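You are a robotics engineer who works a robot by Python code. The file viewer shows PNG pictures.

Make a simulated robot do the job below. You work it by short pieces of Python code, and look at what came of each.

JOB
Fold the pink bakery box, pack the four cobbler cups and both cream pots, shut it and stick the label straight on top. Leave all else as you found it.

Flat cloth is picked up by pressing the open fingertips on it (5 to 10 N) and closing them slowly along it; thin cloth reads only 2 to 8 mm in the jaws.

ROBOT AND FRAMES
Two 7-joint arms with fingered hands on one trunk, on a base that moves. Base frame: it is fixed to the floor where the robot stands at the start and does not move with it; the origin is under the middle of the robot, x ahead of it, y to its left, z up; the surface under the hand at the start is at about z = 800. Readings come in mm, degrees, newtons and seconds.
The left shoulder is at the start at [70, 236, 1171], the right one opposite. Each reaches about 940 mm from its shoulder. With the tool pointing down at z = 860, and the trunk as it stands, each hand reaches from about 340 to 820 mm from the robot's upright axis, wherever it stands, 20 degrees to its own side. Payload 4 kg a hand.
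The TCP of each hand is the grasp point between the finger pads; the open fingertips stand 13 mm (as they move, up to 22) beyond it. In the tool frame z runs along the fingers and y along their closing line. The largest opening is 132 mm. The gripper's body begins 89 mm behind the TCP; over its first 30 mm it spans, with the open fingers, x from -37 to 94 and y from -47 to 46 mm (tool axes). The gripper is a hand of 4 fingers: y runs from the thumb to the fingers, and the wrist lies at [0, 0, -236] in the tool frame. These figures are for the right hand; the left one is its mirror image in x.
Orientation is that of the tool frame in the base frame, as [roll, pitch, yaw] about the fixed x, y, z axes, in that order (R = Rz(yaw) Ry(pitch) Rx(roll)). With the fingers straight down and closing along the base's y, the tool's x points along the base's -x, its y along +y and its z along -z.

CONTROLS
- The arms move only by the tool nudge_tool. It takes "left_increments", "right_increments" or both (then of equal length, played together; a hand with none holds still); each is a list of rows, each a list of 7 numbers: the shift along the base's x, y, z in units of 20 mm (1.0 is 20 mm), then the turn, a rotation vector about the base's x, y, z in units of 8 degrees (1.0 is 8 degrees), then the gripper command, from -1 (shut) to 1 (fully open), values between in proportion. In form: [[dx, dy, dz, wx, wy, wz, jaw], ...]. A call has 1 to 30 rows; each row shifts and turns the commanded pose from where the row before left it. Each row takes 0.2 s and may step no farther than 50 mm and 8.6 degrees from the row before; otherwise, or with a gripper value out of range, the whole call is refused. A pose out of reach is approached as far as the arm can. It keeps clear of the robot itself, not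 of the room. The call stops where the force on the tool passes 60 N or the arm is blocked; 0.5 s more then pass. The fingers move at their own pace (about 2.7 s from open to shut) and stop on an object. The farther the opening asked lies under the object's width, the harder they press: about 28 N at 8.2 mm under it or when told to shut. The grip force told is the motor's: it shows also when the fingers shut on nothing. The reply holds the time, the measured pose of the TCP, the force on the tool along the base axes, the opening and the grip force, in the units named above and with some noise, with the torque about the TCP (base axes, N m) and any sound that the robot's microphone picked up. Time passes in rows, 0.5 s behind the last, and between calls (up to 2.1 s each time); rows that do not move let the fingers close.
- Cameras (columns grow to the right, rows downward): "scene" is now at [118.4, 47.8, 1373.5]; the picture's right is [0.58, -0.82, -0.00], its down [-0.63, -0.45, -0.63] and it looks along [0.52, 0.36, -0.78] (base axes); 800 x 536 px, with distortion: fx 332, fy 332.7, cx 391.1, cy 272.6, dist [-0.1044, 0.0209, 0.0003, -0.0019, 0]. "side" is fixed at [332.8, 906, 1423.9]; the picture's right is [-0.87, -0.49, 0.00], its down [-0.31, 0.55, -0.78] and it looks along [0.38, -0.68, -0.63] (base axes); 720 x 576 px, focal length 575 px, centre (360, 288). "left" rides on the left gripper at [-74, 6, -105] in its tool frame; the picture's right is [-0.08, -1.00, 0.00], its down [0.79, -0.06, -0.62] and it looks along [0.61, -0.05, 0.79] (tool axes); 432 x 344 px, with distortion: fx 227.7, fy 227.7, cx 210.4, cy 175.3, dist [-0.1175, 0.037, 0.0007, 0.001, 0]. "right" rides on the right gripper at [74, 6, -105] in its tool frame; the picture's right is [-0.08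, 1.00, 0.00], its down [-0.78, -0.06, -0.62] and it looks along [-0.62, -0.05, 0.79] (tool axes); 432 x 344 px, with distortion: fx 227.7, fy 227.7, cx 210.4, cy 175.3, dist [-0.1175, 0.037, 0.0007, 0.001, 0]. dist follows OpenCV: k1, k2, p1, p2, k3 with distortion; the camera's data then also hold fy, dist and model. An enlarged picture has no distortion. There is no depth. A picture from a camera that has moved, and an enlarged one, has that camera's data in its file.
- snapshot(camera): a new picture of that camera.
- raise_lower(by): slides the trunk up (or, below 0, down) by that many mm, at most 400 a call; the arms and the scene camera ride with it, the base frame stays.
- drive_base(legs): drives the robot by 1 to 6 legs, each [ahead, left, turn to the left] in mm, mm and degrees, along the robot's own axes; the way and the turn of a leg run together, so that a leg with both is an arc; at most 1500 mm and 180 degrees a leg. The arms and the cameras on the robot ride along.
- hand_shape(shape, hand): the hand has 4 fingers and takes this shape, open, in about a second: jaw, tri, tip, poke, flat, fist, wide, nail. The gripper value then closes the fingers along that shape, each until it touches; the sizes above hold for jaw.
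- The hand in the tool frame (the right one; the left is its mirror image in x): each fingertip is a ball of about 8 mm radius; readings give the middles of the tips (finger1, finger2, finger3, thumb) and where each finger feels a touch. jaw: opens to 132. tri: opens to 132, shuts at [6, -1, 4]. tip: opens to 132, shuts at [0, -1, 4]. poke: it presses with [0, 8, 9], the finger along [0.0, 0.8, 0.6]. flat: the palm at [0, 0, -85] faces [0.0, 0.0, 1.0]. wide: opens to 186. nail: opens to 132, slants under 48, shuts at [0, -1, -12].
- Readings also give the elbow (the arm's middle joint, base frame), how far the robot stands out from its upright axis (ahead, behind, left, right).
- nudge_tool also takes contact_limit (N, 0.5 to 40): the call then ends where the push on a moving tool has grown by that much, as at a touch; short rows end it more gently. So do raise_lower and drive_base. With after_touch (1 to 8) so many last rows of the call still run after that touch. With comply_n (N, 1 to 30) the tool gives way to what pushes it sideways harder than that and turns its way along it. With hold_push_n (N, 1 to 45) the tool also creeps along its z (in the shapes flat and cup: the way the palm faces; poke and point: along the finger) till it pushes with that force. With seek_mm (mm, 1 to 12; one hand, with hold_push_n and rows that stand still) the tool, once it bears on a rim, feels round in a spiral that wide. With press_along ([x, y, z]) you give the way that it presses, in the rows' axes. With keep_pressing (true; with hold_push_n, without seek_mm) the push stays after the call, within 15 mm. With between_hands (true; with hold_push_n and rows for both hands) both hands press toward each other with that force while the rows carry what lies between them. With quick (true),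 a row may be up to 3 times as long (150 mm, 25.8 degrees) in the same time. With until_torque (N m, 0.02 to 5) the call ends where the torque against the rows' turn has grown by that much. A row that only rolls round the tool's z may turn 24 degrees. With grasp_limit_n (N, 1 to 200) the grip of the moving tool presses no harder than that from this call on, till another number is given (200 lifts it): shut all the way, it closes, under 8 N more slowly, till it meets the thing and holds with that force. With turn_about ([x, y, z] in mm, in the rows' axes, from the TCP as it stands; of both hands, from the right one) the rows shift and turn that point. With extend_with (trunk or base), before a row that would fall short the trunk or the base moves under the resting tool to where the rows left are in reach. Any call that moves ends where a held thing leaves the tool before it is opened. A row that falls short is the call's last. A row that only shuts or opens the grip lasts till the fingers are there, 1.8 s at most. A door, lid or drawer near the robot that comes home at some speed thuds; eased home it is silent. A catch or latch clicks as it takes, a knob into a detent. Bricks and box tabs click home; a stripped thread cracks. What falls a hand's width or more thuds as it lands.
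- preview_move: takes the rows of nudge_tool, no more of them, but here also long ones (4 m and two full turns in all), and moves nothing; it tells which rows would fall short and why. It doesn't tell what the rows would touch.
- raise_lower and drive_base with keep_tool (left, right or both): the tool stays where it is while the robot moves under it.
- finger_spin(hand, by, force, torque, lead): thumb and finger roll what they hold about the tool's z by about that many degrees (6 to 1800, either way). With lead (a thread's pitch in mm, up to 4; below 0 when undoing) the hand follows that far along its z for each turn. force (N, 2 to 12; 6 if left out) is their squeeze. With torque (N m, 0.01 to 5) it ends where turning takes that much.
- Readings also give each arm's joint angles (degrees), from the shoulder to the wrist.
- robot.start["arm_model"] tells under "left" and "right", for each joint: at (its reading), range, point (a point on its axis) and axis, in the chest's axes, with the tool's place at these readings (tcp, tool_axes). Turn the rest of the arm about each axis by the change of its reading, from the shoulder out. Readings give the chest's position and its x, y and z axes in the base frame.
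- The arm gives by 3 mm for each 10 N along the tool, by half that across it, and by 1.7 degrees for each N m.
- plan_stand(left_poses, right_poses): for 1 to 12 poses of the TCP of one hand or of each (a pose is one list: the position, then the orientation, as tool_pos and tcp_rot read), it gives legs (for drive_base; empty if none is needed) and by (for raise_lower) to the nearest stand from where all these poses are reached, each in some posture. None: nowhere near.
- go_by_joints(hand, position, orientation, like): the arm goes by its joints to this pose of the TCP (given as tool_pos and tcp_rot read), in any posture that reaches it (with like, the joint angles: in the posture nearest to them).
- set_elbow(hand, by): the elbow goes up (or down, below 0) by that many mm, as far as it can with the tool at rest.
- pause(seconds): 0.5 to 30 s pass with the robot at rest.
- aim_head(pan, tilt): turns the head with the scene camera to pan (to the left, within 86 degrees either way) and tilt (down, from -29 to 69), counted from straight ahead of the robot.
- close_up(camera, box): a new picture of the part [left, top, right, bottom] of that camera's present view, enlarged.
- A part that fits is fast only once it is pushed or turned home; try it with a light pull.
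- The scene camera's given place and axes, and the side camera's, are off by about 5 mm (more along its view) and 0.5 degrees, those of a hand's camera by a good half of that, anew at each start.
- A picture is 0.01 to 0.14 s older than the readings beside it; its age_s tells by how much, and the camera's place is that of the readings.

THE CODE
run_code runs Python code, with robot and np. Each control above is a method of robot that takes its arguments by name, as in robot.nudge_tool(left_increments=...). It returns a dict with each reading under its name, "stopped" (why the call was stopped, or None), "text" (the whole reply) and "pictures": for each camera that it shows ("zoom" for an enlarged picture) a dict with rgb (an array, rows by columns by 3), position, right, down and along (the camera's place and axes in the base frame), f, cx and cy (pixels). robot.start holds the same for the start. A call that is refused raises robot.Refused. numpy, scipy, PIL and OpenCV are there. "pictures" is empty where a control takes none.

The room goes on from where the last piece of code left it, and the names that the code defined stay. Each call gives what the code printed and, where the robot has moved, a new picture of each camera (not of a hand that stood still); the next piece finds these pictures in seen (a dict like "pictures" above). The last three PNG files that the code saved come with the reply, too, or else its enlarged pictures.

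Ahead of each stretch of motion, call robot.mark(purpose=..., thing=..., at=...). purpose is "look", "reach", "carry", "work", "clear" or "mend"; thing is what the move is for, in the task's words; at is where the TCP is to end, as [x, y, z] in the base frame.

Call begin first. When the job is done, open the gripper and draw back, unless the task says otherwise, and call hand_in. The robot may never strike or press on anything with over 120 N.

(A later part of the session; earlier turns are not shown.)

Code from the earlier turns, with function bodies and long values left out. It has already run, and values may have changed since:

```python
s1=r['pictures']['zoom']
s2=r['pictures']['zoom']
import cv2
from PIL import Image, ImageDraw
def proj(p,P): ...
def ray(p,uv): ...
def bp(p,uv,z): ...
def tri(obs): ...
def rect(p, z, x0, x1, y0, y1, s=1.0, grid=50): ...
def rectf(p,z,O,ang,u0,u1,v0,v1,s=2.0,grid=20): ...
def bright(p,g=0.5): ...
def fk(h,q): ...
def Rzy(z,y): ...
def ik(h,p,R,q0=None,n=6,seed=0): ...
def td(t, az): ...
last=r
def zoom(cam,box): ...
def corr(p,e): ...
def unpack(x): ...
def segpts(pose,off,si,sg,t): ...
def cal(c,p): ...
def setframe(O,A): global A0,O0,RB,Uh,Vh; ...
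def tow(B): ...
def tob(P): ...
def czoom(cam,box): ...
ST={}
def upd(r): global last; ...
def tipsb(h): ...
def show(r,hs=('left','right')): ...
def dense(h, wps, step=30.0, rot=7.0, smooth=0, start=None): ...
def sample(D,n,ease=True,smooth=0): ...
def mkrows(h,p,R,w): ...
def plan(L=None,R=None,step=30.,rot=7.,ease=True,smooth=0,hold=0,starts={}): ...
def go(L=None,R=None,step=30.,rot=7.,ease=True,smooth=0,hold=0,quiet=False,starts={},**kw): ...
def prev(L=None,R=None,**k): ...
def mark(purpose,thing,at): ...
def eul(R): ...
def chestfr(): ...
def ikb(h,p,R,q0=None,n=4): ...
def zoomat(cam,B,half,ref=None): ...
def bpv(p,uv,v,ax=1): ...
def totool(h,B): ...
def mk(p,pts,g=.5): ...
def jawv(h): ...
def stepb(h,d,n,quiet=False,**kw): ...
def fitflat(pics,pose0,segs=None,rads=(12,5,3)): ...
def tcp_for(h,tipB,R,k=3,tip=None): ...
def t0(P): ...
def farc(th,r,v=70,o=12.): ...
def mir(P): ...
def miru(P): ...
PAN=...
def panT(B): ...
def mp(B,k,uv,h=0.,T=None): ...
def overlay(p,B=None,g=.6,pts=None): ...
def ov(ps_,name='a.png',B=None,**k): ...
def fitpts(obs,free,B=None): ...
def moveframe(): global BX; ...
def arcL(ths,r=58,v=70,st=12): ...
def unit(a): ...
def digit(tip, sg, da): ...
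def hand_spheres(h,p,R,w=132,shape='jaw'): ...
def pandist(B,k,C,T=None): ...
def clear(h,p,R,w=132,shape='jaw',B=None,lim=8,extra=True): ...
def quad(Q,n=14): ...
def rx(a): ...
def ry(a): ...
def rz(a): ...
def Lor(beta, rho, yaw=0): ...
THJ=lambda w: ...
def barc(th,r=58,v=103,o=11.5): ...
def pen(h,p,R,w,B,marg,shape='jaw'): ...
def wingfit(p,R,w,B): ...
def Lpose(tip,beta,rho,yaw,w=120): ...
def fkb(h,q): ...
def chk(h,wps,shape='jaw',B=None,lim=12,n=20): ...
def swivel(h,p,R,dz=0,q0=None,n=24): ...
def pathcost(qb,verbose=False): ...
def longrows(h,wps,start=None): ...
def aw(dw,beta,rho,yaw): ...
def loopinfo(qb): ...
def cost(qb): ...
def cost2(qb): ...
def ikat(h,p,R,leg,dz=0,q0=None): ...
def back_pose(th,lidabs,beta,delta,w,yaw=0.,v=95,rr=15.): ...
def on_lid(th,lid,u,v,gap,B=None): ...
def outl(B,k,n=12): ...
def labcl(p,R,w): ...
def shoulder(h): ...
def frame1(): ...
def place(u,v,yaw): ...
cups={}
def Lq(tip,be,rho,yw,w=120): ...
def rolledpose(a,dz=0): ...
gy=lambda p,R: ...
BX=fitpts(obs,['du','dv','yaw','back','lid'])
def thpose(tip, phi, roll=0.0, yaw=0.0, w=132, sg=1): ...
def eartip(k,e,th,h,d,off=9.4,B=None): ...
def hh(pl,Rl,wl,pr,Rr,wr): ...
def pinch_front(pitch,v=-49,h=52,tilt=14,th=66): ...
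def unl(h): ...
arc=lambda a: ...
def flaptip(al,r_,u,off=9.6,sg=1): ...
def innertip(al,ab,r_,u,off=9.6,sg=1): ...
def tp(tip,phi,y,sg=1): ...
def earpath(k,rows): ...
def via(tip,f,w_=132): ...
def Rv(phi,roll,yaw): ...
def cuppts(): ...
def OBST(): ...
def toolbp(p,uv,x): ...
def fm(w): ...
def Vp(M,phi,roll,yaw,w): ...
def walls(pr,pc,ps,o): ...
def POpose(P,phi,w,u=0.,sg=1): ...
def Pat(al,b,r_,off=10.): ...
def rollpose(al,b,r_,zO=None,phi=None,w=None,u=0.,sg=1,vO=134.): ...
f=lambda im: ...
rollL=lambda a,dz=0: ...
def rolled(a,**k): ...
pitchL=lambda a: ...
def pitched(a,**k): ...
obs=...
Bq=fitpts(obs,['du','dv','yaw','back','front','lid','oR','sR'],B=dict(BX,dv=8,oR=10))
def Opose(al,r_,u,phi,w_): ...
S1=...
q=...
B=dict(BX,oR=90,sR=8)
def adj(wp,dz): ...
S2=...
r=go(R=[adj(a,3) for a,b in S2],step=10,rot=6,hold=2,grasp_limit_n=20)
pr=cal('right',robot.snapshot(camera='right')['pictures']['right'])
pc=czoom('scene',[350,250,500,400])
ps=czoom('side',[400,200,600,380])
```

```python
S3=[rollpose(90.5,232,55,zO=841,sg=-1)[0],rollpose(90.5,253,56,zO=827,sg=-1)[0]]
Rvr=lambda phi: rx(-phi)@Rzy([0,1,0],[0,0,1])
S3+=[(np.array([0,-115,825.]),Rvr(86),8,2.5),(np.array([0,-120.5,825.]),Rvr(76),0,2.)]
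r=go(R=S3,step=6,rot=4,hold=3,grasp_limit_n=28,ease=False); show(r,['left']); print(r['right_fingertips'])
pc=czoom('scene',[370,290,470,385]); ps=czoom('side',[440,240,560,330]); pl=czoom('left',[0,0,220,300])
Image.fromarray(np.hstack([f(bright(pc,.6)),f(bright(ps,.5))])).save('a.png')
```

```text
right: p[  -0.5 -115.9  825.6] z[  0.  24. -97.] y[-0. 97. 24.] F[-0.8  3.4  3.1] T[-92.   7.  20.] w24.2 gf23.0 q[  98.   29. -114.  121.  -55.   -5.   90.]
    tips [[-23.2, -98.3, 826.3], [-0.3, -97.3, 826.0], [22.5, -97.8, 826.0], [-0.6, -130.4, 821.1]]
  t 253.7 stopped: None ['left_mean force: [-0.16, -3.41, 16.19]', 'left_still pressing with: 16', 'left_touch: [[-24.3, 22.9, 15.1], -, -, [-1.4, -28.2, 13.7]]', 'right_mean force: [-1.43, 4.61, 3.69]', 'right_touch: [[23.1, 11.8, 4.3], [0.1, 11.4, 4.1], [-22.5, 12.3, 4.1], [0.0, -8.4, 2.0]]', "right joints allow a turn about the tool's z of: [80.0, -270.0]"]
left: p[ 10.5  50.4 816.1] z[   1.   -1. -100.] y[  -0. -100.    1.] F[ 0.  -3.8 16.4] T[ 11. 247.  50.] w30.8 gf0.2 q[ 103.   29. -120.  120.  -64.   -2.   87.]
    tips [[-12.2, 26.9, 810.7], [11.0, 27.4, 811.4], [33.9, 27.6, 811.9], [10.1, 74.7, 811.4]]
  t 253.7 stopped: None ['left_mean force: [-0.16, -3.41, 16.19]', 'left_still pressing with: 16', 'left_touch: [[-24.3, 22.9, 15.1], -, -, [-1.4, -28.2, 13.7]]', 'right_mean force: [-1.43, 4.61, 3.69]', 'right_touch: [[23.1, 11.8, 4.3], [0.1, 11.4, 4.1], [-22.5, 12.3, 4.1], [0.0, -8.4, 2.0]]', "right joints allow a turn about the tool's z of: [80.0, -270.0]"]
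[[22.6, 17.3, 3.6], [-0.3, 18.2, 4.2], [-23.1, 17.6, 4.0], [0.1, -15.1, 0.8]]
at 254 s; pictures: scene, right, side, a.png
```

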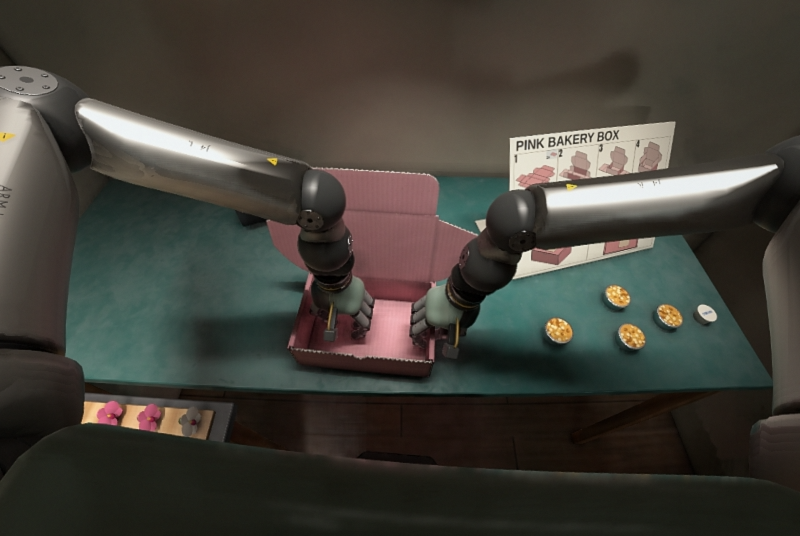

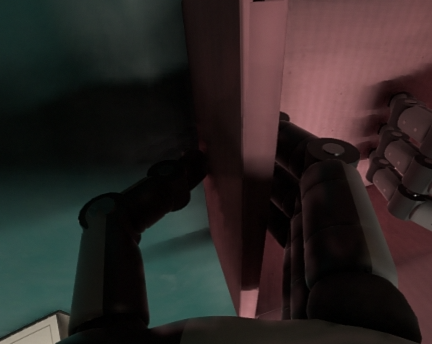

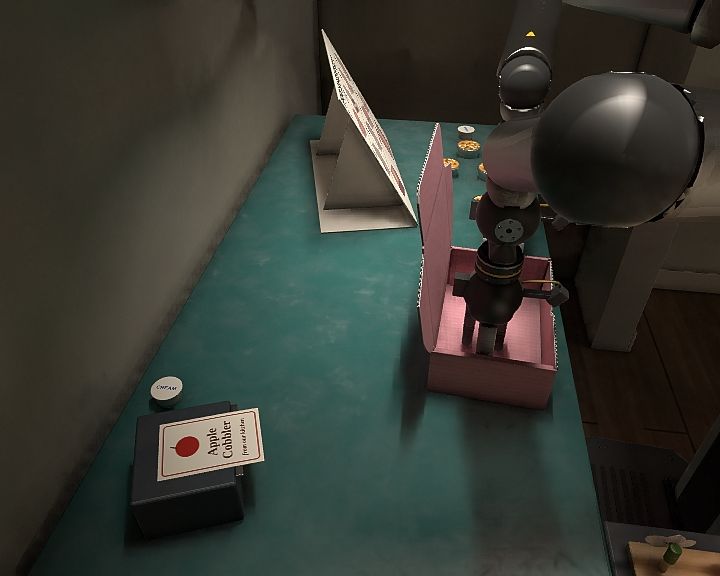

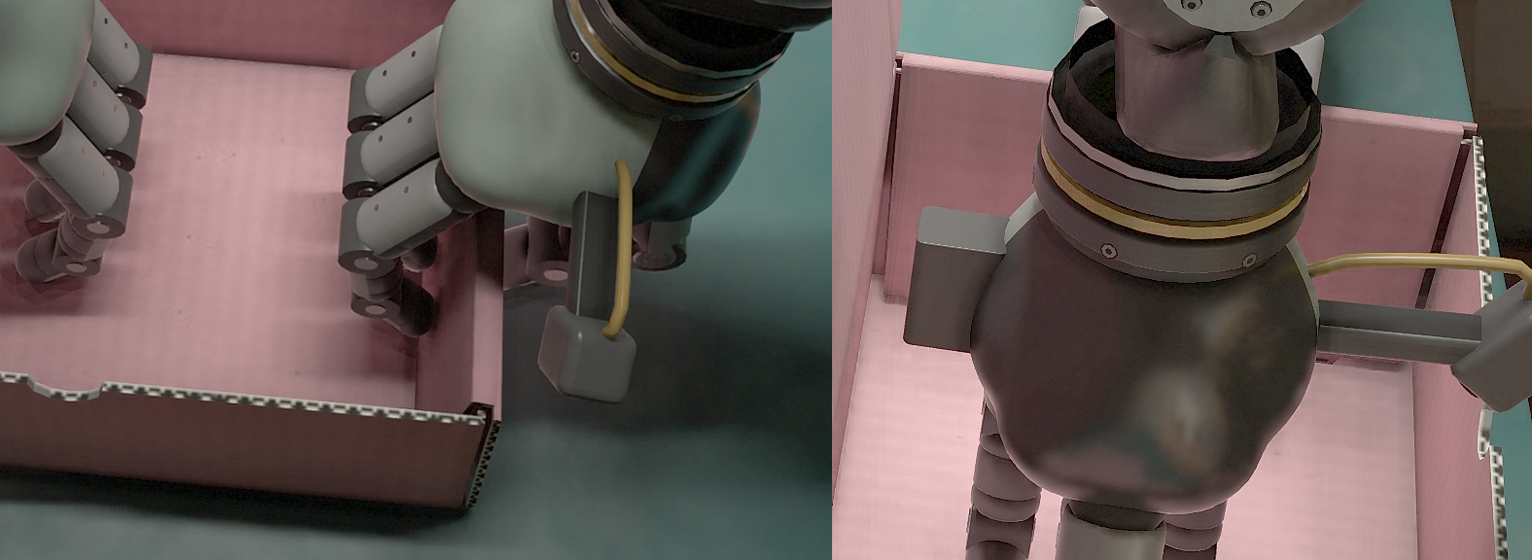

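```python
import inspect
mark('work','right inner wall of the box',ST['right']['p'])
r=robot.pause(seconds=0.5); show(r)
a=czoom('scene',[270,250,580,430]); b=czoom('side',[390,200,620,420])
c=cal('right',robot.snapshot(camera='right')['pictures']['right']); d=cal('left',robot.snapshot(camera='left')['pictures']['left'])
Image.fromarray(np.hstack([f(a['rgb']),f(b['rgb'])])).save('a.png')
Image.fromarray(np.hstack([f(c['rgb']),f(d['rgb'])])).save('b.png')
```

```text
left: p[ 11.1  50.3 817.5] z[   0.    0. -100.] y[  -0. -100.   -0.] F[-0.6 -1.3 14.5] T[244. -21.  20.] w29.3 gf0.0 q[ 103.   29. -120.  120.  -64.   -2.   87.]
    tips [[-11.8, 30.2, 812.5], [11.6, 27.3, 812.7], [34.4, 25.3, 812.4], [11.3, 74.8, 813.9]]
right: p[   0.1 -119.8  825. ] z[  0.  24. -97.] y[ 0. 97. 24.] F[-0.6 -3.8  2.8] T[-56. -14.  10.] w15.0 gf27.7 q[  98.   29. -114.  121.  -55.   -5.   90.]
    tips [[-22.4, -107.8, 824.2], [0.9, -108.5, 824.9], [23.2, -107.4, 824.8], [-0.6, -129.6, 821.3]]
  t 255.0 stopped: None ['left_mean force: [-0.1, -1.69, 15.66]', 'left_still pressing with: 16', 'left_touch: [-, [-2.0, 21.5, 13.0], [22.1, 23.5, 14.1], [-0.6, -26.8, 14.2]]', 'right_mean force: [0.98, -2.99, 1.7]', 'right_touch: [[23.3, 5.0, 1.1], [0.0, 5.1, 1.7], [-23.3, 4.6, 2.2], [0.0, -3.7, 1.6]]']
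at 255 s; pictures: scene, side, a.png, b.png
```

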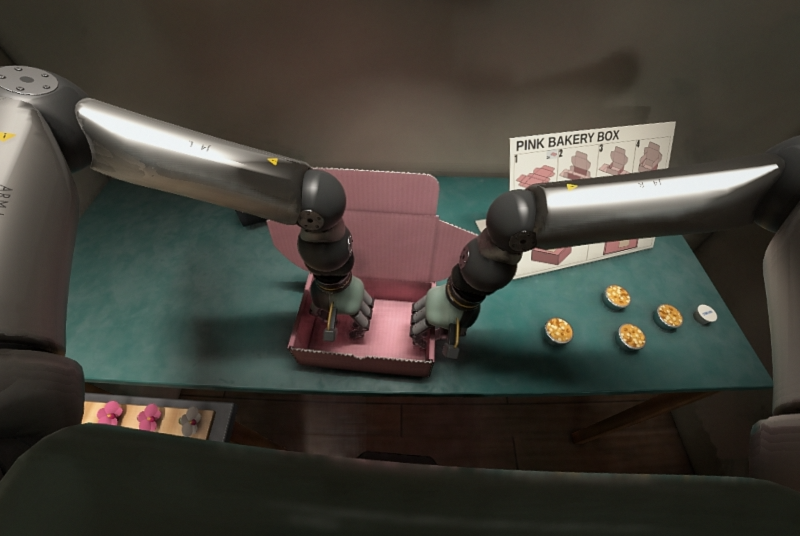

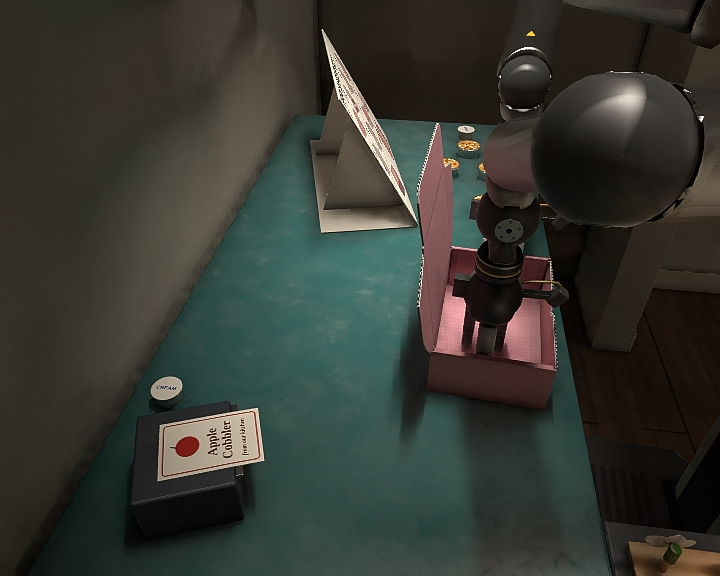

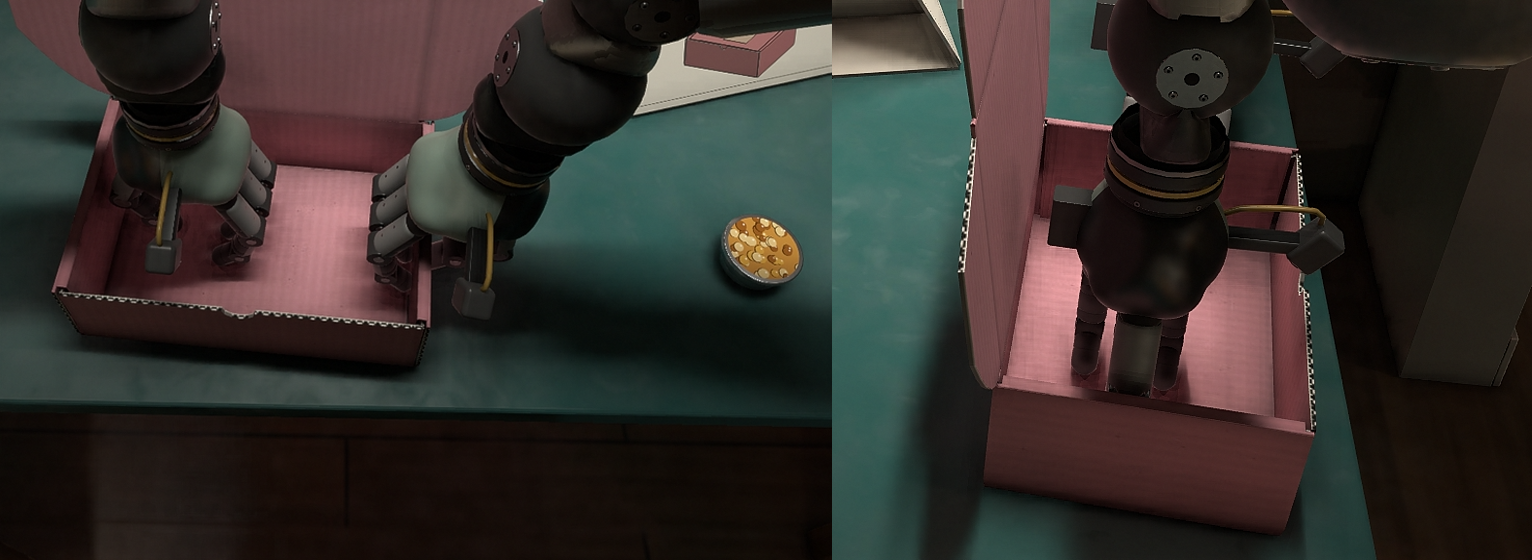

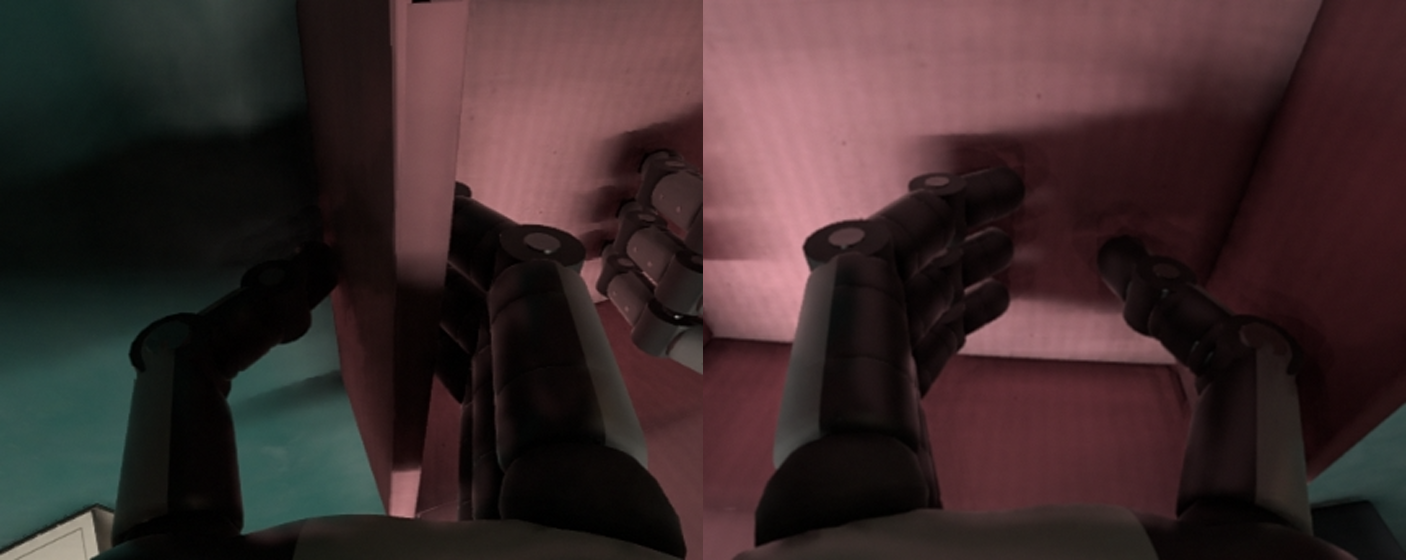

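```python
p,R=unl('right'); print(p)
mark('clear','right inner wall of the box',[0,-119.5,840])
r=go(R=[(p+[0,0,1],R,18),(p+[0,0,4],R,30),(np.array([0,-119.5,838]),Rvr(80),42)],starts={'right':(p,R)},step=6,ease=False)
```

```text
[   0.2 -119.1  824.1]
right: p[  -2.2 -118.3  838.2] z[ -0.  18. -98.] y[ 0. 98. 18.] F[-0.6  0.5 -0.1] T[ 3. 10.  0.] w41.0 gf0.0 q[ 100.   26. -113.  121.  -59.   -2.   94.]
    tips [[-25.3, -89.2, 838.5], [-1.5, -88.6, 838.8], [21.4, -89.0, 839.0], [-1.8, -146.8, 829.4]]
  t 257.4 stopped: None ['left_still pressing with: 16', 'left_touch: [-, [-2.5, 22.4, 14.2], -, [-0.7, -27.2, 13.9]]', "right joints allow a turn about the tool's z of: [80.0, -270.0]"]
at 257 s; pictures: scene, right, side
```

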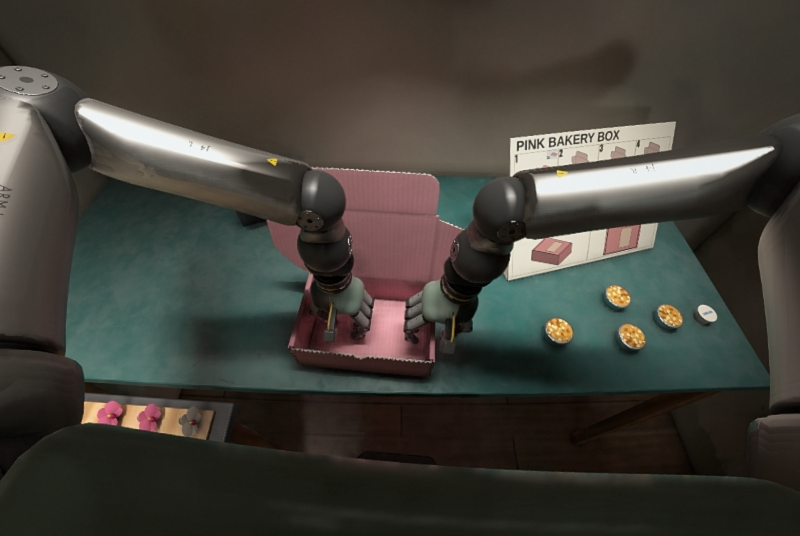

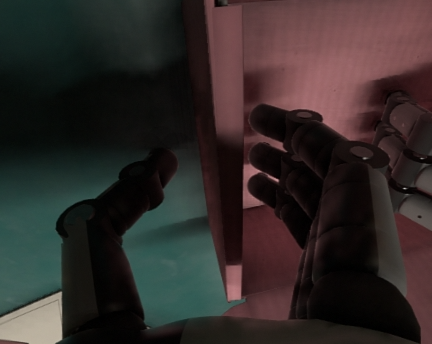

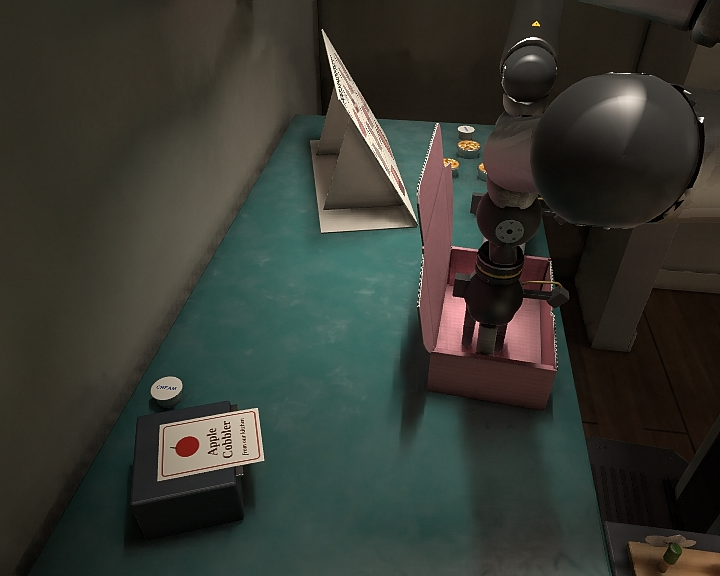

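```python
print(last['text'][-900:])
BX.update(oR=90.,sR=90.,iR=90.)
a=zoomat('scene',[0,-110,840],67); b=zoomat('side',[0,-110,850],70)
c=czoom('right',[150,0,330,143]); d=czoom('right',[150,200,330,343])
Image.fromarray(np.hstack([f(a['rgb']),f(b['rgb'])])).save('a.png')
Image.fromarray(np.hstack([f(c['rgb']),f(d['rgb'])])).save('b.png')
e=zoomat('scene',[0,110,840],67)
Image.fromarray(np.hstack([f(e['rgb'])])).save('c.png')
```

```text
22.4, 14.2], -, [-0.7, -27.2, 13.9]]
left_joint angles: [102.9, 28.7, -120.1, 120.0, -63.7, -2.1, 86.8]
left_elbow: [362.9, 529.1, 1257.6]
right_tool_pos: [508.3, 133.6, 838.2]
right_tcp_rot: [169.8, -0.2, -163.4]
right_wrist_force: [-0.7, 0.3, -0.1]
right_torque: [0.0, 0.01, 0.0]
right_gripper_width: 41.0
right_gripper_force: 0.0
right_shape: wide
right_fingertips: [[23.2, 28.6, 4.9], [-0.6, 29.3, 4.7], [-23.5, 29.0, 4.3], [-0.4, -29.6, 3.6]]
right_joint angles: [100.2, 26.0, -112.8, 121.1, -59.4, -2.0, 93.6]
right_elbow: [592.1, -175.6, 1248.3]
right joints allow a turn about the tool's z of: [80.0, -270.0]
trunk travel left (down, up): [-681.0, 259.0]
robot x, y, heading: [105.7, 51.1, 17.6]
stands out: [469.0, 288.0, 455.0, 436.0]
chest position: [112.6, 50.1, 1202.9]
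chest axes: [[0.9531, 0.3026, -0.0025], [-0.3026, 0.9531, 0.0005], [0.0025, 0.0002, 1.0]]
head pan, tilt: [4.9, 54.0]
at 257 s; pictures: a.png, b.png, c.png
```

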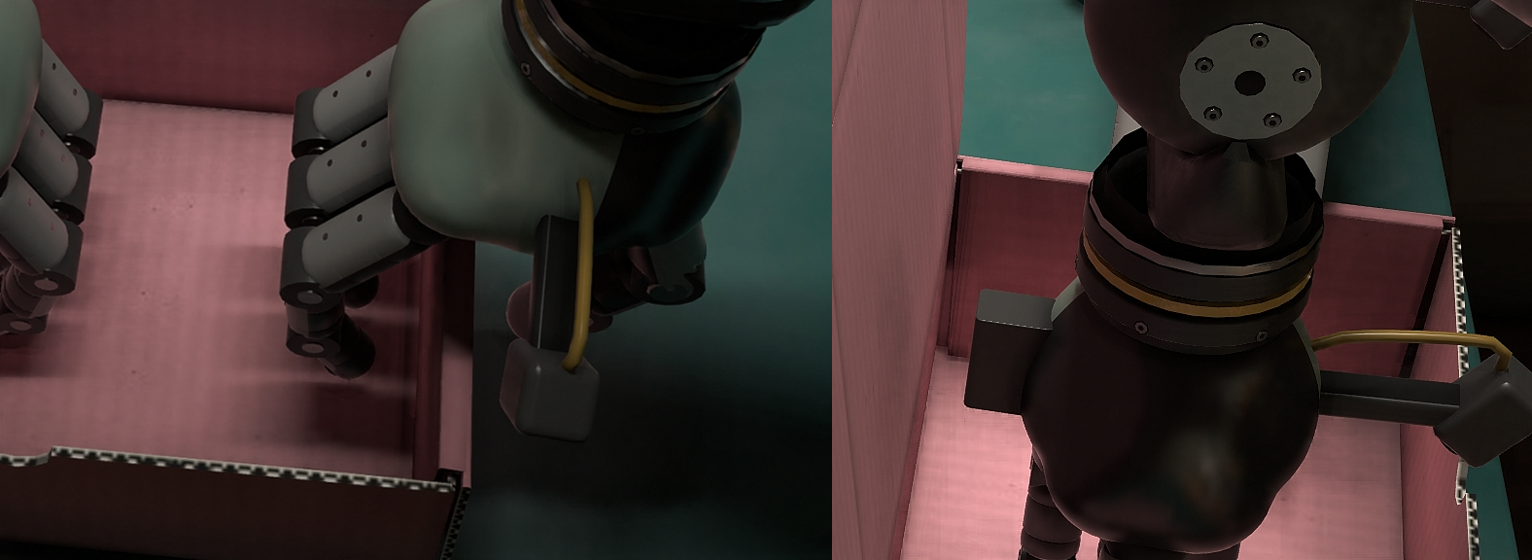

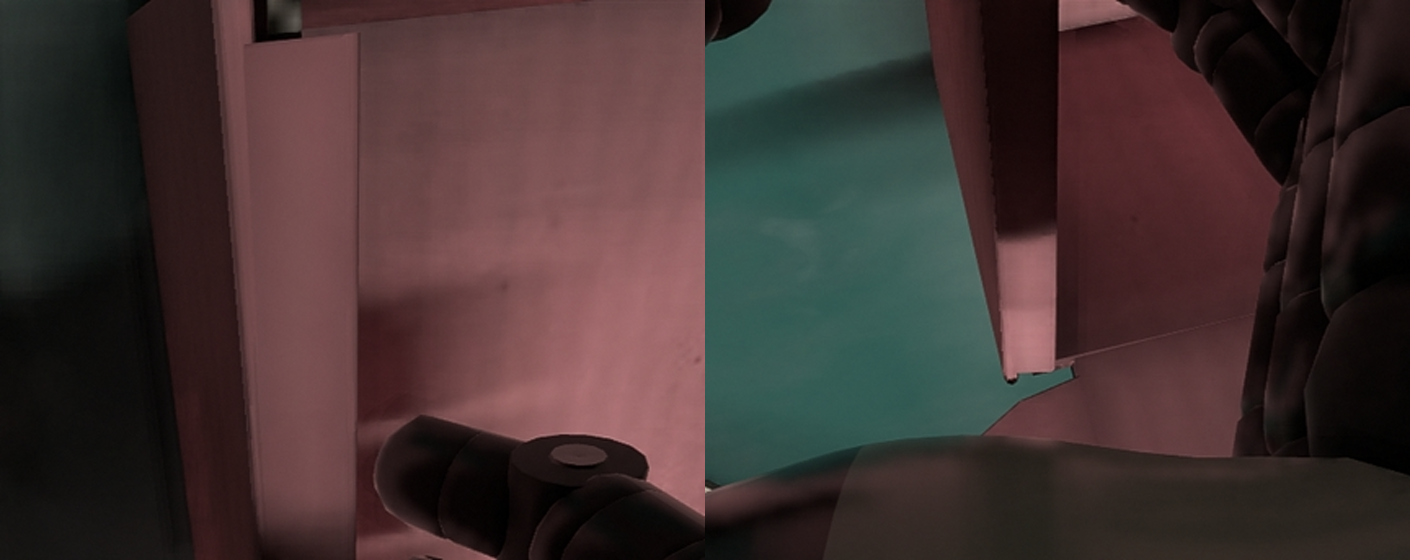

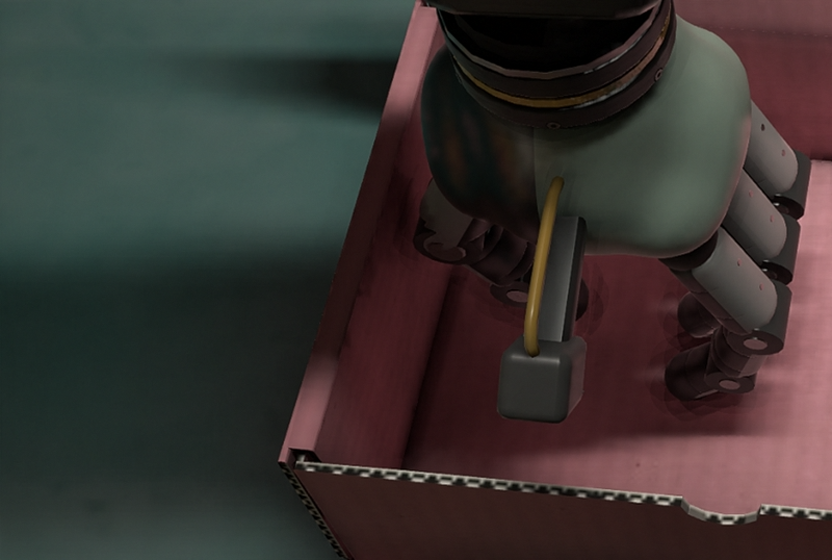

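```python
a=zoomat('side',[-60,-115,840],40); b=zoomat('side',[60,-115,840],40)
Image.fromarray(np.hstack([bright(a,1.6) if False else f(a['rgb']),f(b['rgb'])])).save('a.png')
print(PAN)
c=zoomat('scene',[-45,-115,830],34); 
d=cal('left',robot.snapshot(camera='left')['pictures']['left'])
Image.fromarray(np.hstack([f(c['rgb']),f(d['rgb'])])).save('b.png')
ov([a,b],'c.png')
```

```text
{'base': (None, None, None, [(-79, -123), (-79, 123), (79, 123), (79, -123)]), 'front': ('base', (-79, 0), (0, 1), [(-79, -119.5), (-157, -119.5), (-157, 119.5), (-79, 119.5)]), 'back': ('base', (79, 0), (0, -1), [(79, -119.5), (157, -119.5), (157, 119.5), (79, 119.5)]), 'lid': ('back', (157, 0), (0, -1), [(157, -111.6), (311, -111.6), (311, 111.6), (157, 111.6)]), 'tuck': ('lid', (311, 0), (0, -1), [(311, -107.3), (363, -107.3), (377, -101), (383.5, -87), (383.5, 87), (377, 101), (363, 107.3), (311, 107.3)]), 'eFL': ('front', (0, 119.5), (1, 0), [(-82.3, 119.5), (-82.3, 191), (-86, 194.6), (-139, 194.6), (-151.6, 169.5), (-155, 119.5)]), 'eBL': ('back', (0, 119.5), (1, 0), [(82.3, 119.5), (82.3, 191), (86, 194.6), (139, 194.6), (151.6, 169.5), (155, 119.5)]), 'wL': ('lid', (0, 111.6), (1, 0), [(159.5, 111.6), (161, 123), (166.5, 134.5), (176, 147), (189, 158.5), (205, 169.5), (224, 180.7), (281, 180.7), (305.5, 111.6)]), 'oL': ('base', (0, 123), (1, 0), [(-80.3, 123), (-80.3, 201.3), (80.3, 201.3), (80.3, 123)]), 'sL': ('oL', (0, 201.3), (1, 0), [(-76.3, 201.3), (-76.3, 208), (76.3, 208), (76.3, 201.3)]), 'iL': ('sL', (0, 208), (1, 0), [(-76.3, 208), (-73.3, 284), (-57, 284), (-55, 287), (-28, 287), (-26, 284), (26, 284), (28, 287), (55, 287), (57, 284), (73.3, 284), (76.3, 208)]), 'eFR': ('front', (0, -119.5), (-1, 0), [(-82.3, -119.5), (-82.3, -191), (-86, -194.6), (-139, -194.6), (-151.6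, -169.5), (-155, -119.5)]), 'eBR': ('back', (0, -119.5), (-1, 0), [(82.3, -119.5), (82.3, -191), (86, -194.6), (139, -194.6), (151.6, -169.5), (155, -119.5)]), 'wR': ('lid', (0, -111.6), (-1, 0), [(159.5, -111.6), (161, -123), (166.5, -134.5), (176, -147), (189, -158.5), (205, -169.5), (224, -180.7), (281, -180.7), (305.5, -111.6)]), 'oR': ('base', (0, -123), (-1, 0), [(-80.3, -123), (-80.3, -201.3), (80.3, -201.3), (80.3, -123)]), 'sR': ('oR', (0, -201.3), (-1, 0), [(-76.3, -201.3), (-76.3, -208), (76.3, -208), (76.3, -201.3)]), 'iR': ('sR', (0, -208), (-1, 0), [(-76.3, -208), (-73.3, -284), (-57, -284), (-55, -287), (-28, -287), (-26, -284), (26, -284), (28, -287), (55, -287), (57, -284), (73.3, -284), (76.3, -208)])}
at 257 s; pictures: a.png, b.png, c.png
```

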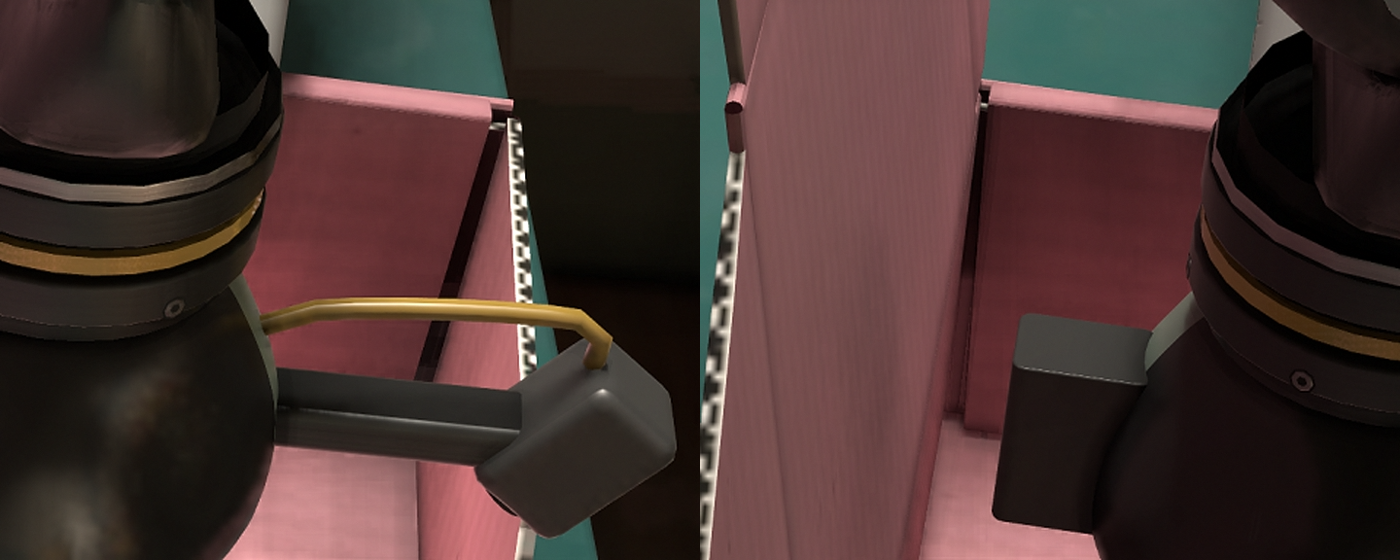

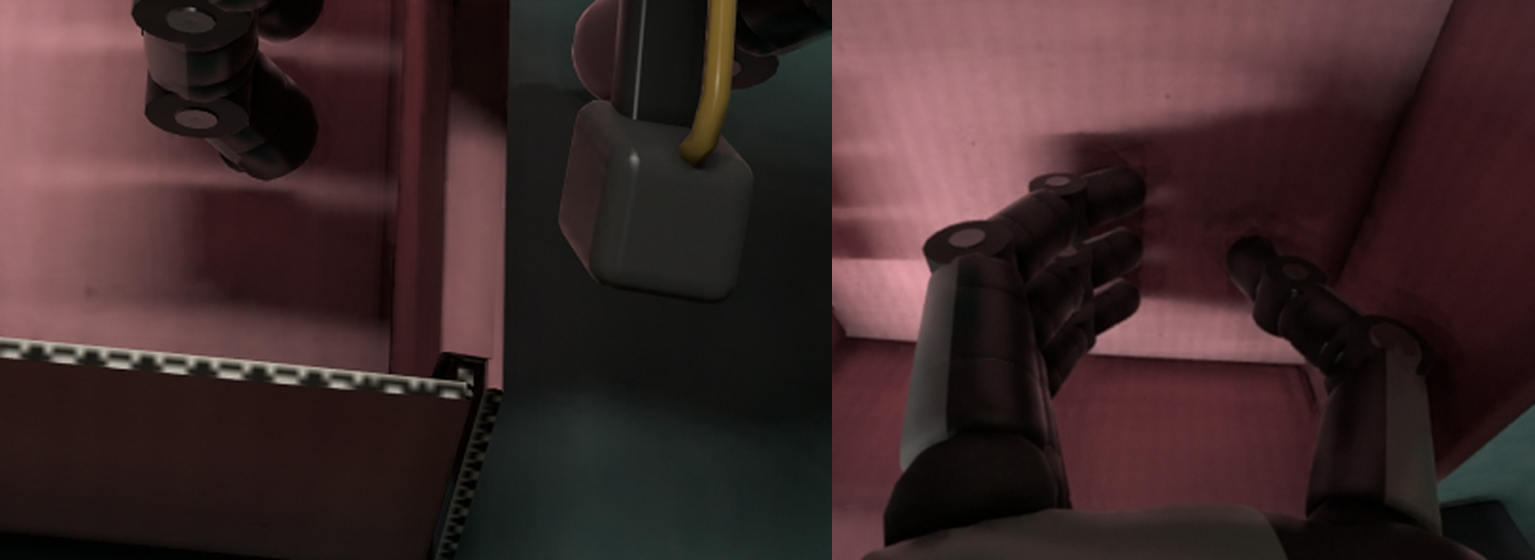

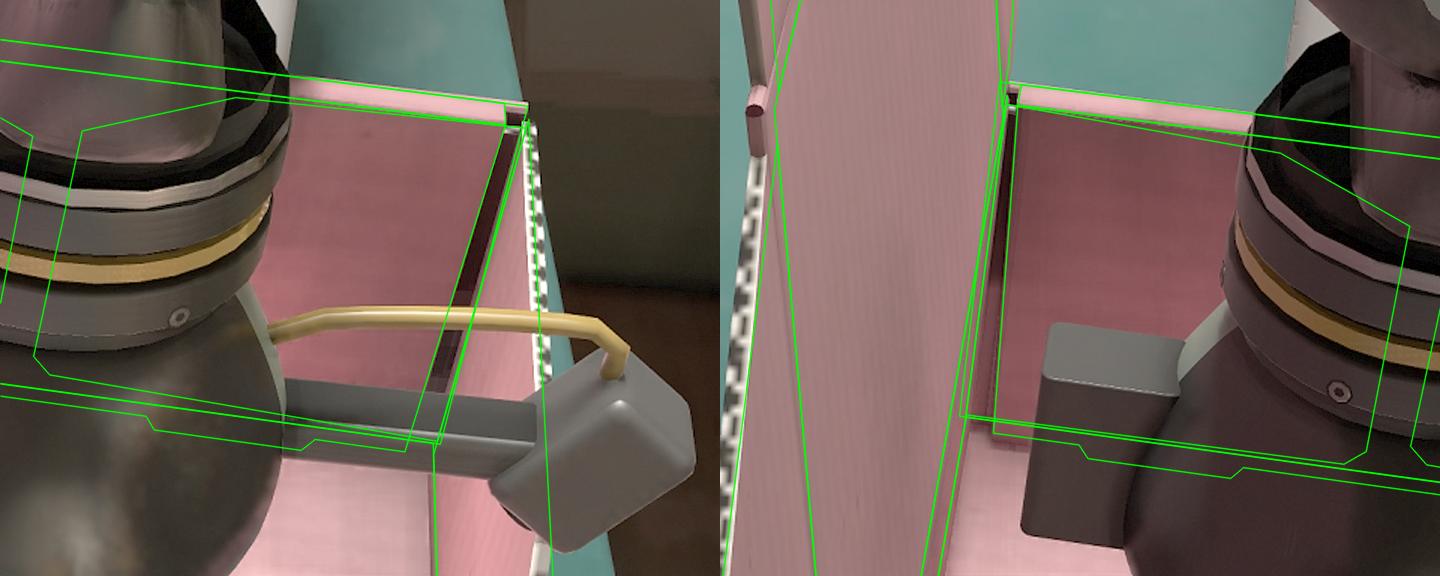

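```python
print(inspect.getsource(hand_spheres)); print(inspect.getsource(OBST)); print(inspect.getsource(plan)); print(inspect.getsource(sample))
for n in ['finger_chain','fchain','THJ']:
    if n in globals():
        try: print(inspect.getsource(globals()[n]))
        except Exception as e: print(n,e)
ims=[]
for k in ['cup1','cup2','cup3','cup4','cream1']:
    ims.append(zoomat('scene',tob(cups[k]),30))
Image.fromarray(np.vstack([np.hstack([cv2.resize(i['rgb'],(500,335)) for i in ims[:3]]),np.hstack([cv2.resize(i['rgb'],(500,335)) for i in ims[3:]+[ims[0]]])])).save('a.png')
s1=zoomat('side',tob(cups['cream2']),40); s2=zoomat('side',tob(cups['cup3']),50)
Image.fromarray(np.hstack([s1['rgb'],s2['rgb']])).save('b.png')
print({k:tob(v) for k,v in cups.items()})
```

```text
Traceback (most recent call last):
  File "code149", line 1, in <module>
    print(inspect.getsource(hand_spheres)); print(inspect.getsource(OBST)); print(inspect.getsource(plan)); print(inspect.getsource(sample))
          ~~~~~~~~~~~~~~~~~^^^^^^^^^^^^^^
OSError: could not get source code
at 257 s; pictures: none, as the robot has not moved
```

```python
for w in (30,60):
    C,r_,nm=hand_spheres('right',np.zeros(3),np.eye(3),w)
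    print(w,[(n,c.round(0).tolist(),round(float(x))) for n,c,x in zip(nm,C,r_) if not n.startswith(('f1','f3'))])
ims=[]
for k in ['cup1','cup2','cup3','cup4','cream1']:
    ims.append(zoomat('scene',tob(cups[k]),30))
Image.fromarray(np.vstack([np.hstack([cv2.resize(i['rgb'],(500,335)) for i in ims[:3]]),np.hstack([cv2.resize(i['rgb'],(500,335)) for i in ims[3:]+[ims[0]]])])).save('a.png')
s1=zoomat('side',tob(cups['cream2']),40); s2=zoomat('side',tob(cups['cup3']),50)
Image.fromarray(np.hstack([s1['rgb'],s2['rgb']])).save('b.png')
print({k:tob(v) for k,v in cups.items()})
```

```text
30 [('f-23p', [-23.0, 37.0, -77.0], 11), ('f-23p', [-23.0, 41.0, -65.0], 11), ('f-23p', [-23.0, 46.0, -54.0], 11), ('f-23p', [-23.0, 50.0, -43.0], 11), ('f-23t', [-23.0, 45.0, -36.0], 10), ('f-23t', [-23.0, 40.0, -30.0], 10), ('f-23t', [-23.0, 34.0, -23.0], 10), ('f-23t', [-23.0, 29.0, -16.0], 10), ('f-23d', [-23.0, 28.0, -11.0], 9), ('f-23d', [-23.0, 26.0, -6.0], 9), ('f-23d', [-23.0, 25.0, -0.0], 8), ('f-23d', [-23.0, 23.0, 5.0], 8), ('f+23p', [23.0, 37.0, -77.0], 11), ('f+23p', [23.0, 41.0, -65.0], 11), ('f+23p', [23.0, 46.0, -54.0], 11), ('f+23p', [23.0, 50.0, -43.0], 11), ('f+23t', [23.0, 45.0, -36.0], 10), ('f+23t', [23.0, 40.0, -30.0], 10), ('f+23t', [23.0, 34.0, -23.0], 10), ('f+23t', [23.0, 29.0, -16.0], 10), ('f+23d', [23.0, 28.0, -11.0], 9), ('f+23d', [23.0, 26.0, -6.0], 9), ('f+23d', [23.0, 25.0, -0.0], 8), ('f+23d', [23.0, 23.0, 5.0], 8), ('f+0p', [0.0, 37.0, -77.0], 11), ('f+0p', [0.0, 41.0, -65.0], 11), ('f+0p', [0.0, 46.0, -54.0], 11), ('f+0p', [0.0, 50.0, -43.0], 11), ('f+0t', [0.0, 45.0, -36.0], 10), ('f+0t', [0.0, 40.0, -30.0], 10), ('f+0t', [0.0, 34.0, -23.0], 10), ('f+0t', [0.0, 29.0, -16.0], 10), ('f+0d', [0.0, 28.0, -11.0], 9), ('f+0d', [0.0, 26.0, -6.0], 9), ('f+0d',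 [0.0, 25.0, -0.0], 8), ('f+0d', [0.0, 23.0, 5.0], 8), ('thp', [0.0, -37.0, -77.0], 12), ('thp', [0.0, -42.0, -66.0], 12), ('thp', [0.0, -47.0, -55.0], 12), ('thp', [0.0, -52.0, -44.0], 12), ('tht', [0.0, -47.0, -37.0], 12), ('tht', [0.0, -42.0, -30.0], 12), ('tht', [0.0, -37.0, -24.0], 11), ('tht', [0.0, -31.0, -17.0], 11), ('thd', [0.0, -30.0, -12.0], 11), ('thd', [0.0, -28.0, -7.0], 10), ('thd', [0.0, -27.0, -1.0], 10), ('thd', [0.0, -25.0, 4.0], 10), ('palm', [-13.0, -21.0, -112.0], 26), ('palm', [-13.0, 21.0, -112.0], 26), ('palm', [13.0, -21.0, -112.0], 26), ('palm', [13.0, 21.0, -112.0], 26), ('palm', [-13.0, -21.0, -135.0], 26), ('palm', [-13.0, 21.0, -135.0], 26), ('palm', [13.0, -21.0, -135.0], 26), ('palm', [13.0, 21.0, -135.0], 26), ('palm', [-44.0, 0.0, -125.0], 14), ('palm', [-44.0, 0.0, -145.0], 14), ('wrist', [0.0, 0.0, -175.0], 36), ('wrist', [0.0, 0.0, -205.0], 38), ('wrist', [0.0, 0.0, -236.0], 47), ('cam', [80.0, 6.0, -112.0], 16), ('cam', [58.0, 6.0, -122.0], 8)]
60 [('f-23p', [-23.0, 38.0, -78.0], 11), ('f-23p', [-23.0, 45.0, -67.0], 11), ('f-23p', [-23.0, 51.0, -57.0], 11), ('f-23p', [-23.0, 57.0, -47.0], 11), ('f-23t', [-23.0, 53.0, -39.0], 10), ('f-23t', [-23.0, 49.0, -32.0], 10), ('f-23t', [-23.0, 45.0, -24.0], 10), ('f-23t', [-23.0, 41.0, -17.0], 10), ('f-23d', [-23.0, 40.0, -11.0], 9), ('f-23d', [-23.0, 40.0, -6.0], 9), ('f-23d', [-23.0, 39.0, -0.0], 8), ('f-23d', [-23.0, 38.0, 5.0], 8), ('f+23p', [23.0, 38.0, -78.0], 11), ('f+23p', [23.0, 45.0, -67.0], 11), ('f+23p', [23.0, 51.0, -57.0], 11), ('f+23p', [23.0, 57.0, -47.0], 11), ('f+23t', [23.0, 53.0, -39.0], 10), ('f+23t', [23.0, 49.0, -32.0], 10), ('f+23t', [23.0, 45.0, -24.0], 10), ('f+23t', [23.0, 41.0, -17.0], 10), ('f+23d', [23.0, 40.0, -11.0], 9), ('f+23d', [23.0, 40.0, -6.0], 9), ('f+23d',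 [23.0, 39.0, -0.0], 8), ('f+23d', [23.0, 38.0, 5.0], 8), ('f+0p', [0.0, 38.0, -78.0], 11), ('f+0p', [0.0, 45.0, -67.0], 11), ('f+0p', [0.0, 51.0, -57.0], 11), ('f+0p', [0.0, 57.0, -47.0], 11), ('f+0t', [0.0, 53.0, -39.0], 10), ('f+0t', [0.0, 49.0, -32.0], 10), ('f+0t', [0.0, 45.0, -24.0], 10), ('f+0t', [0.0, 41.0, -17.0], 10), ('f+0d', [0.0, 40.0, -11.0], 9), ('f+0d', [0.0, 40.0, -6.0], 9), ('f+0d', [0.0, 39.0, -0.0], 8), ('f+0d', [0.0, 38.0, 5.0], 8), ('thp', [0.0, -39.0, -78.0], 12), ('thp', [0.0, -46.0, -68.0], 12), ('thp', [0.0, -52.0, -58.0], 12), ('thp', [0.0, -59.0, -48.0], 12), ('tht', [0.0, -55.0, -40.0], 12), ('tht', [0.0, -51.0, -33.0], 12), ('tht', [0.0, -47.0, -25.0], 11), ('tht', [0.0, -43.0, -18.0], 11), ('thd', [0.0, -42.0, -12.0], 11), ('thd', [0.0, -42.0, -7.0], 10), ('thd', [0.0, -41.0, -1.0], 10), ('thd', [0.0, -40.0, 4.0], 10), ('palm', [-13.0, -21.0, -112.0], 26), ('palm', [-13.0, 21.0, -112.0], 26), ('palm', [13.0, -21.0, -112.0], 26), ('palm', [13.0, 21.0, -112.0], 26), ('palm', [-13.0, -21.0, -135.0], 26), ('palm', [-13.0, 21.0, -135.0], 26), ('palm', [13.0, -21.0, -135.0], 26), ('palm', [13.0, 21.0, -135.0], 26), ('palm', [-44.0, 0.0, -125.0], 14), ('palm', [-44.0, 0.0, -145.0], 14), ('wrist', [0.0, 0.0, -175.0], 36), ('wrist', [0.0, 0.0, -205.0], 38), ('wrist', [0.0, 0.0, -236.0], 47), ('cam', [80.0, 6.0, -112.0], 16), ('cam', [58.0, 6.0, -122.0], 8)]
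{'cup1': array([  28.6, -373.4,  825.6]), 'cup2': array([ 123.5, -528.3,  822.9]), 'cup3': array([  27.6, -530. ,  822.4]), 'cup4': array([  83.6, -631.6,  824.1]), 'cream1': array([  95.9, -725.7,  823.1]), 'cream2': array([426.5, 217.1, 822.8])}
at 257 s; pictures: a.png, b.png
```

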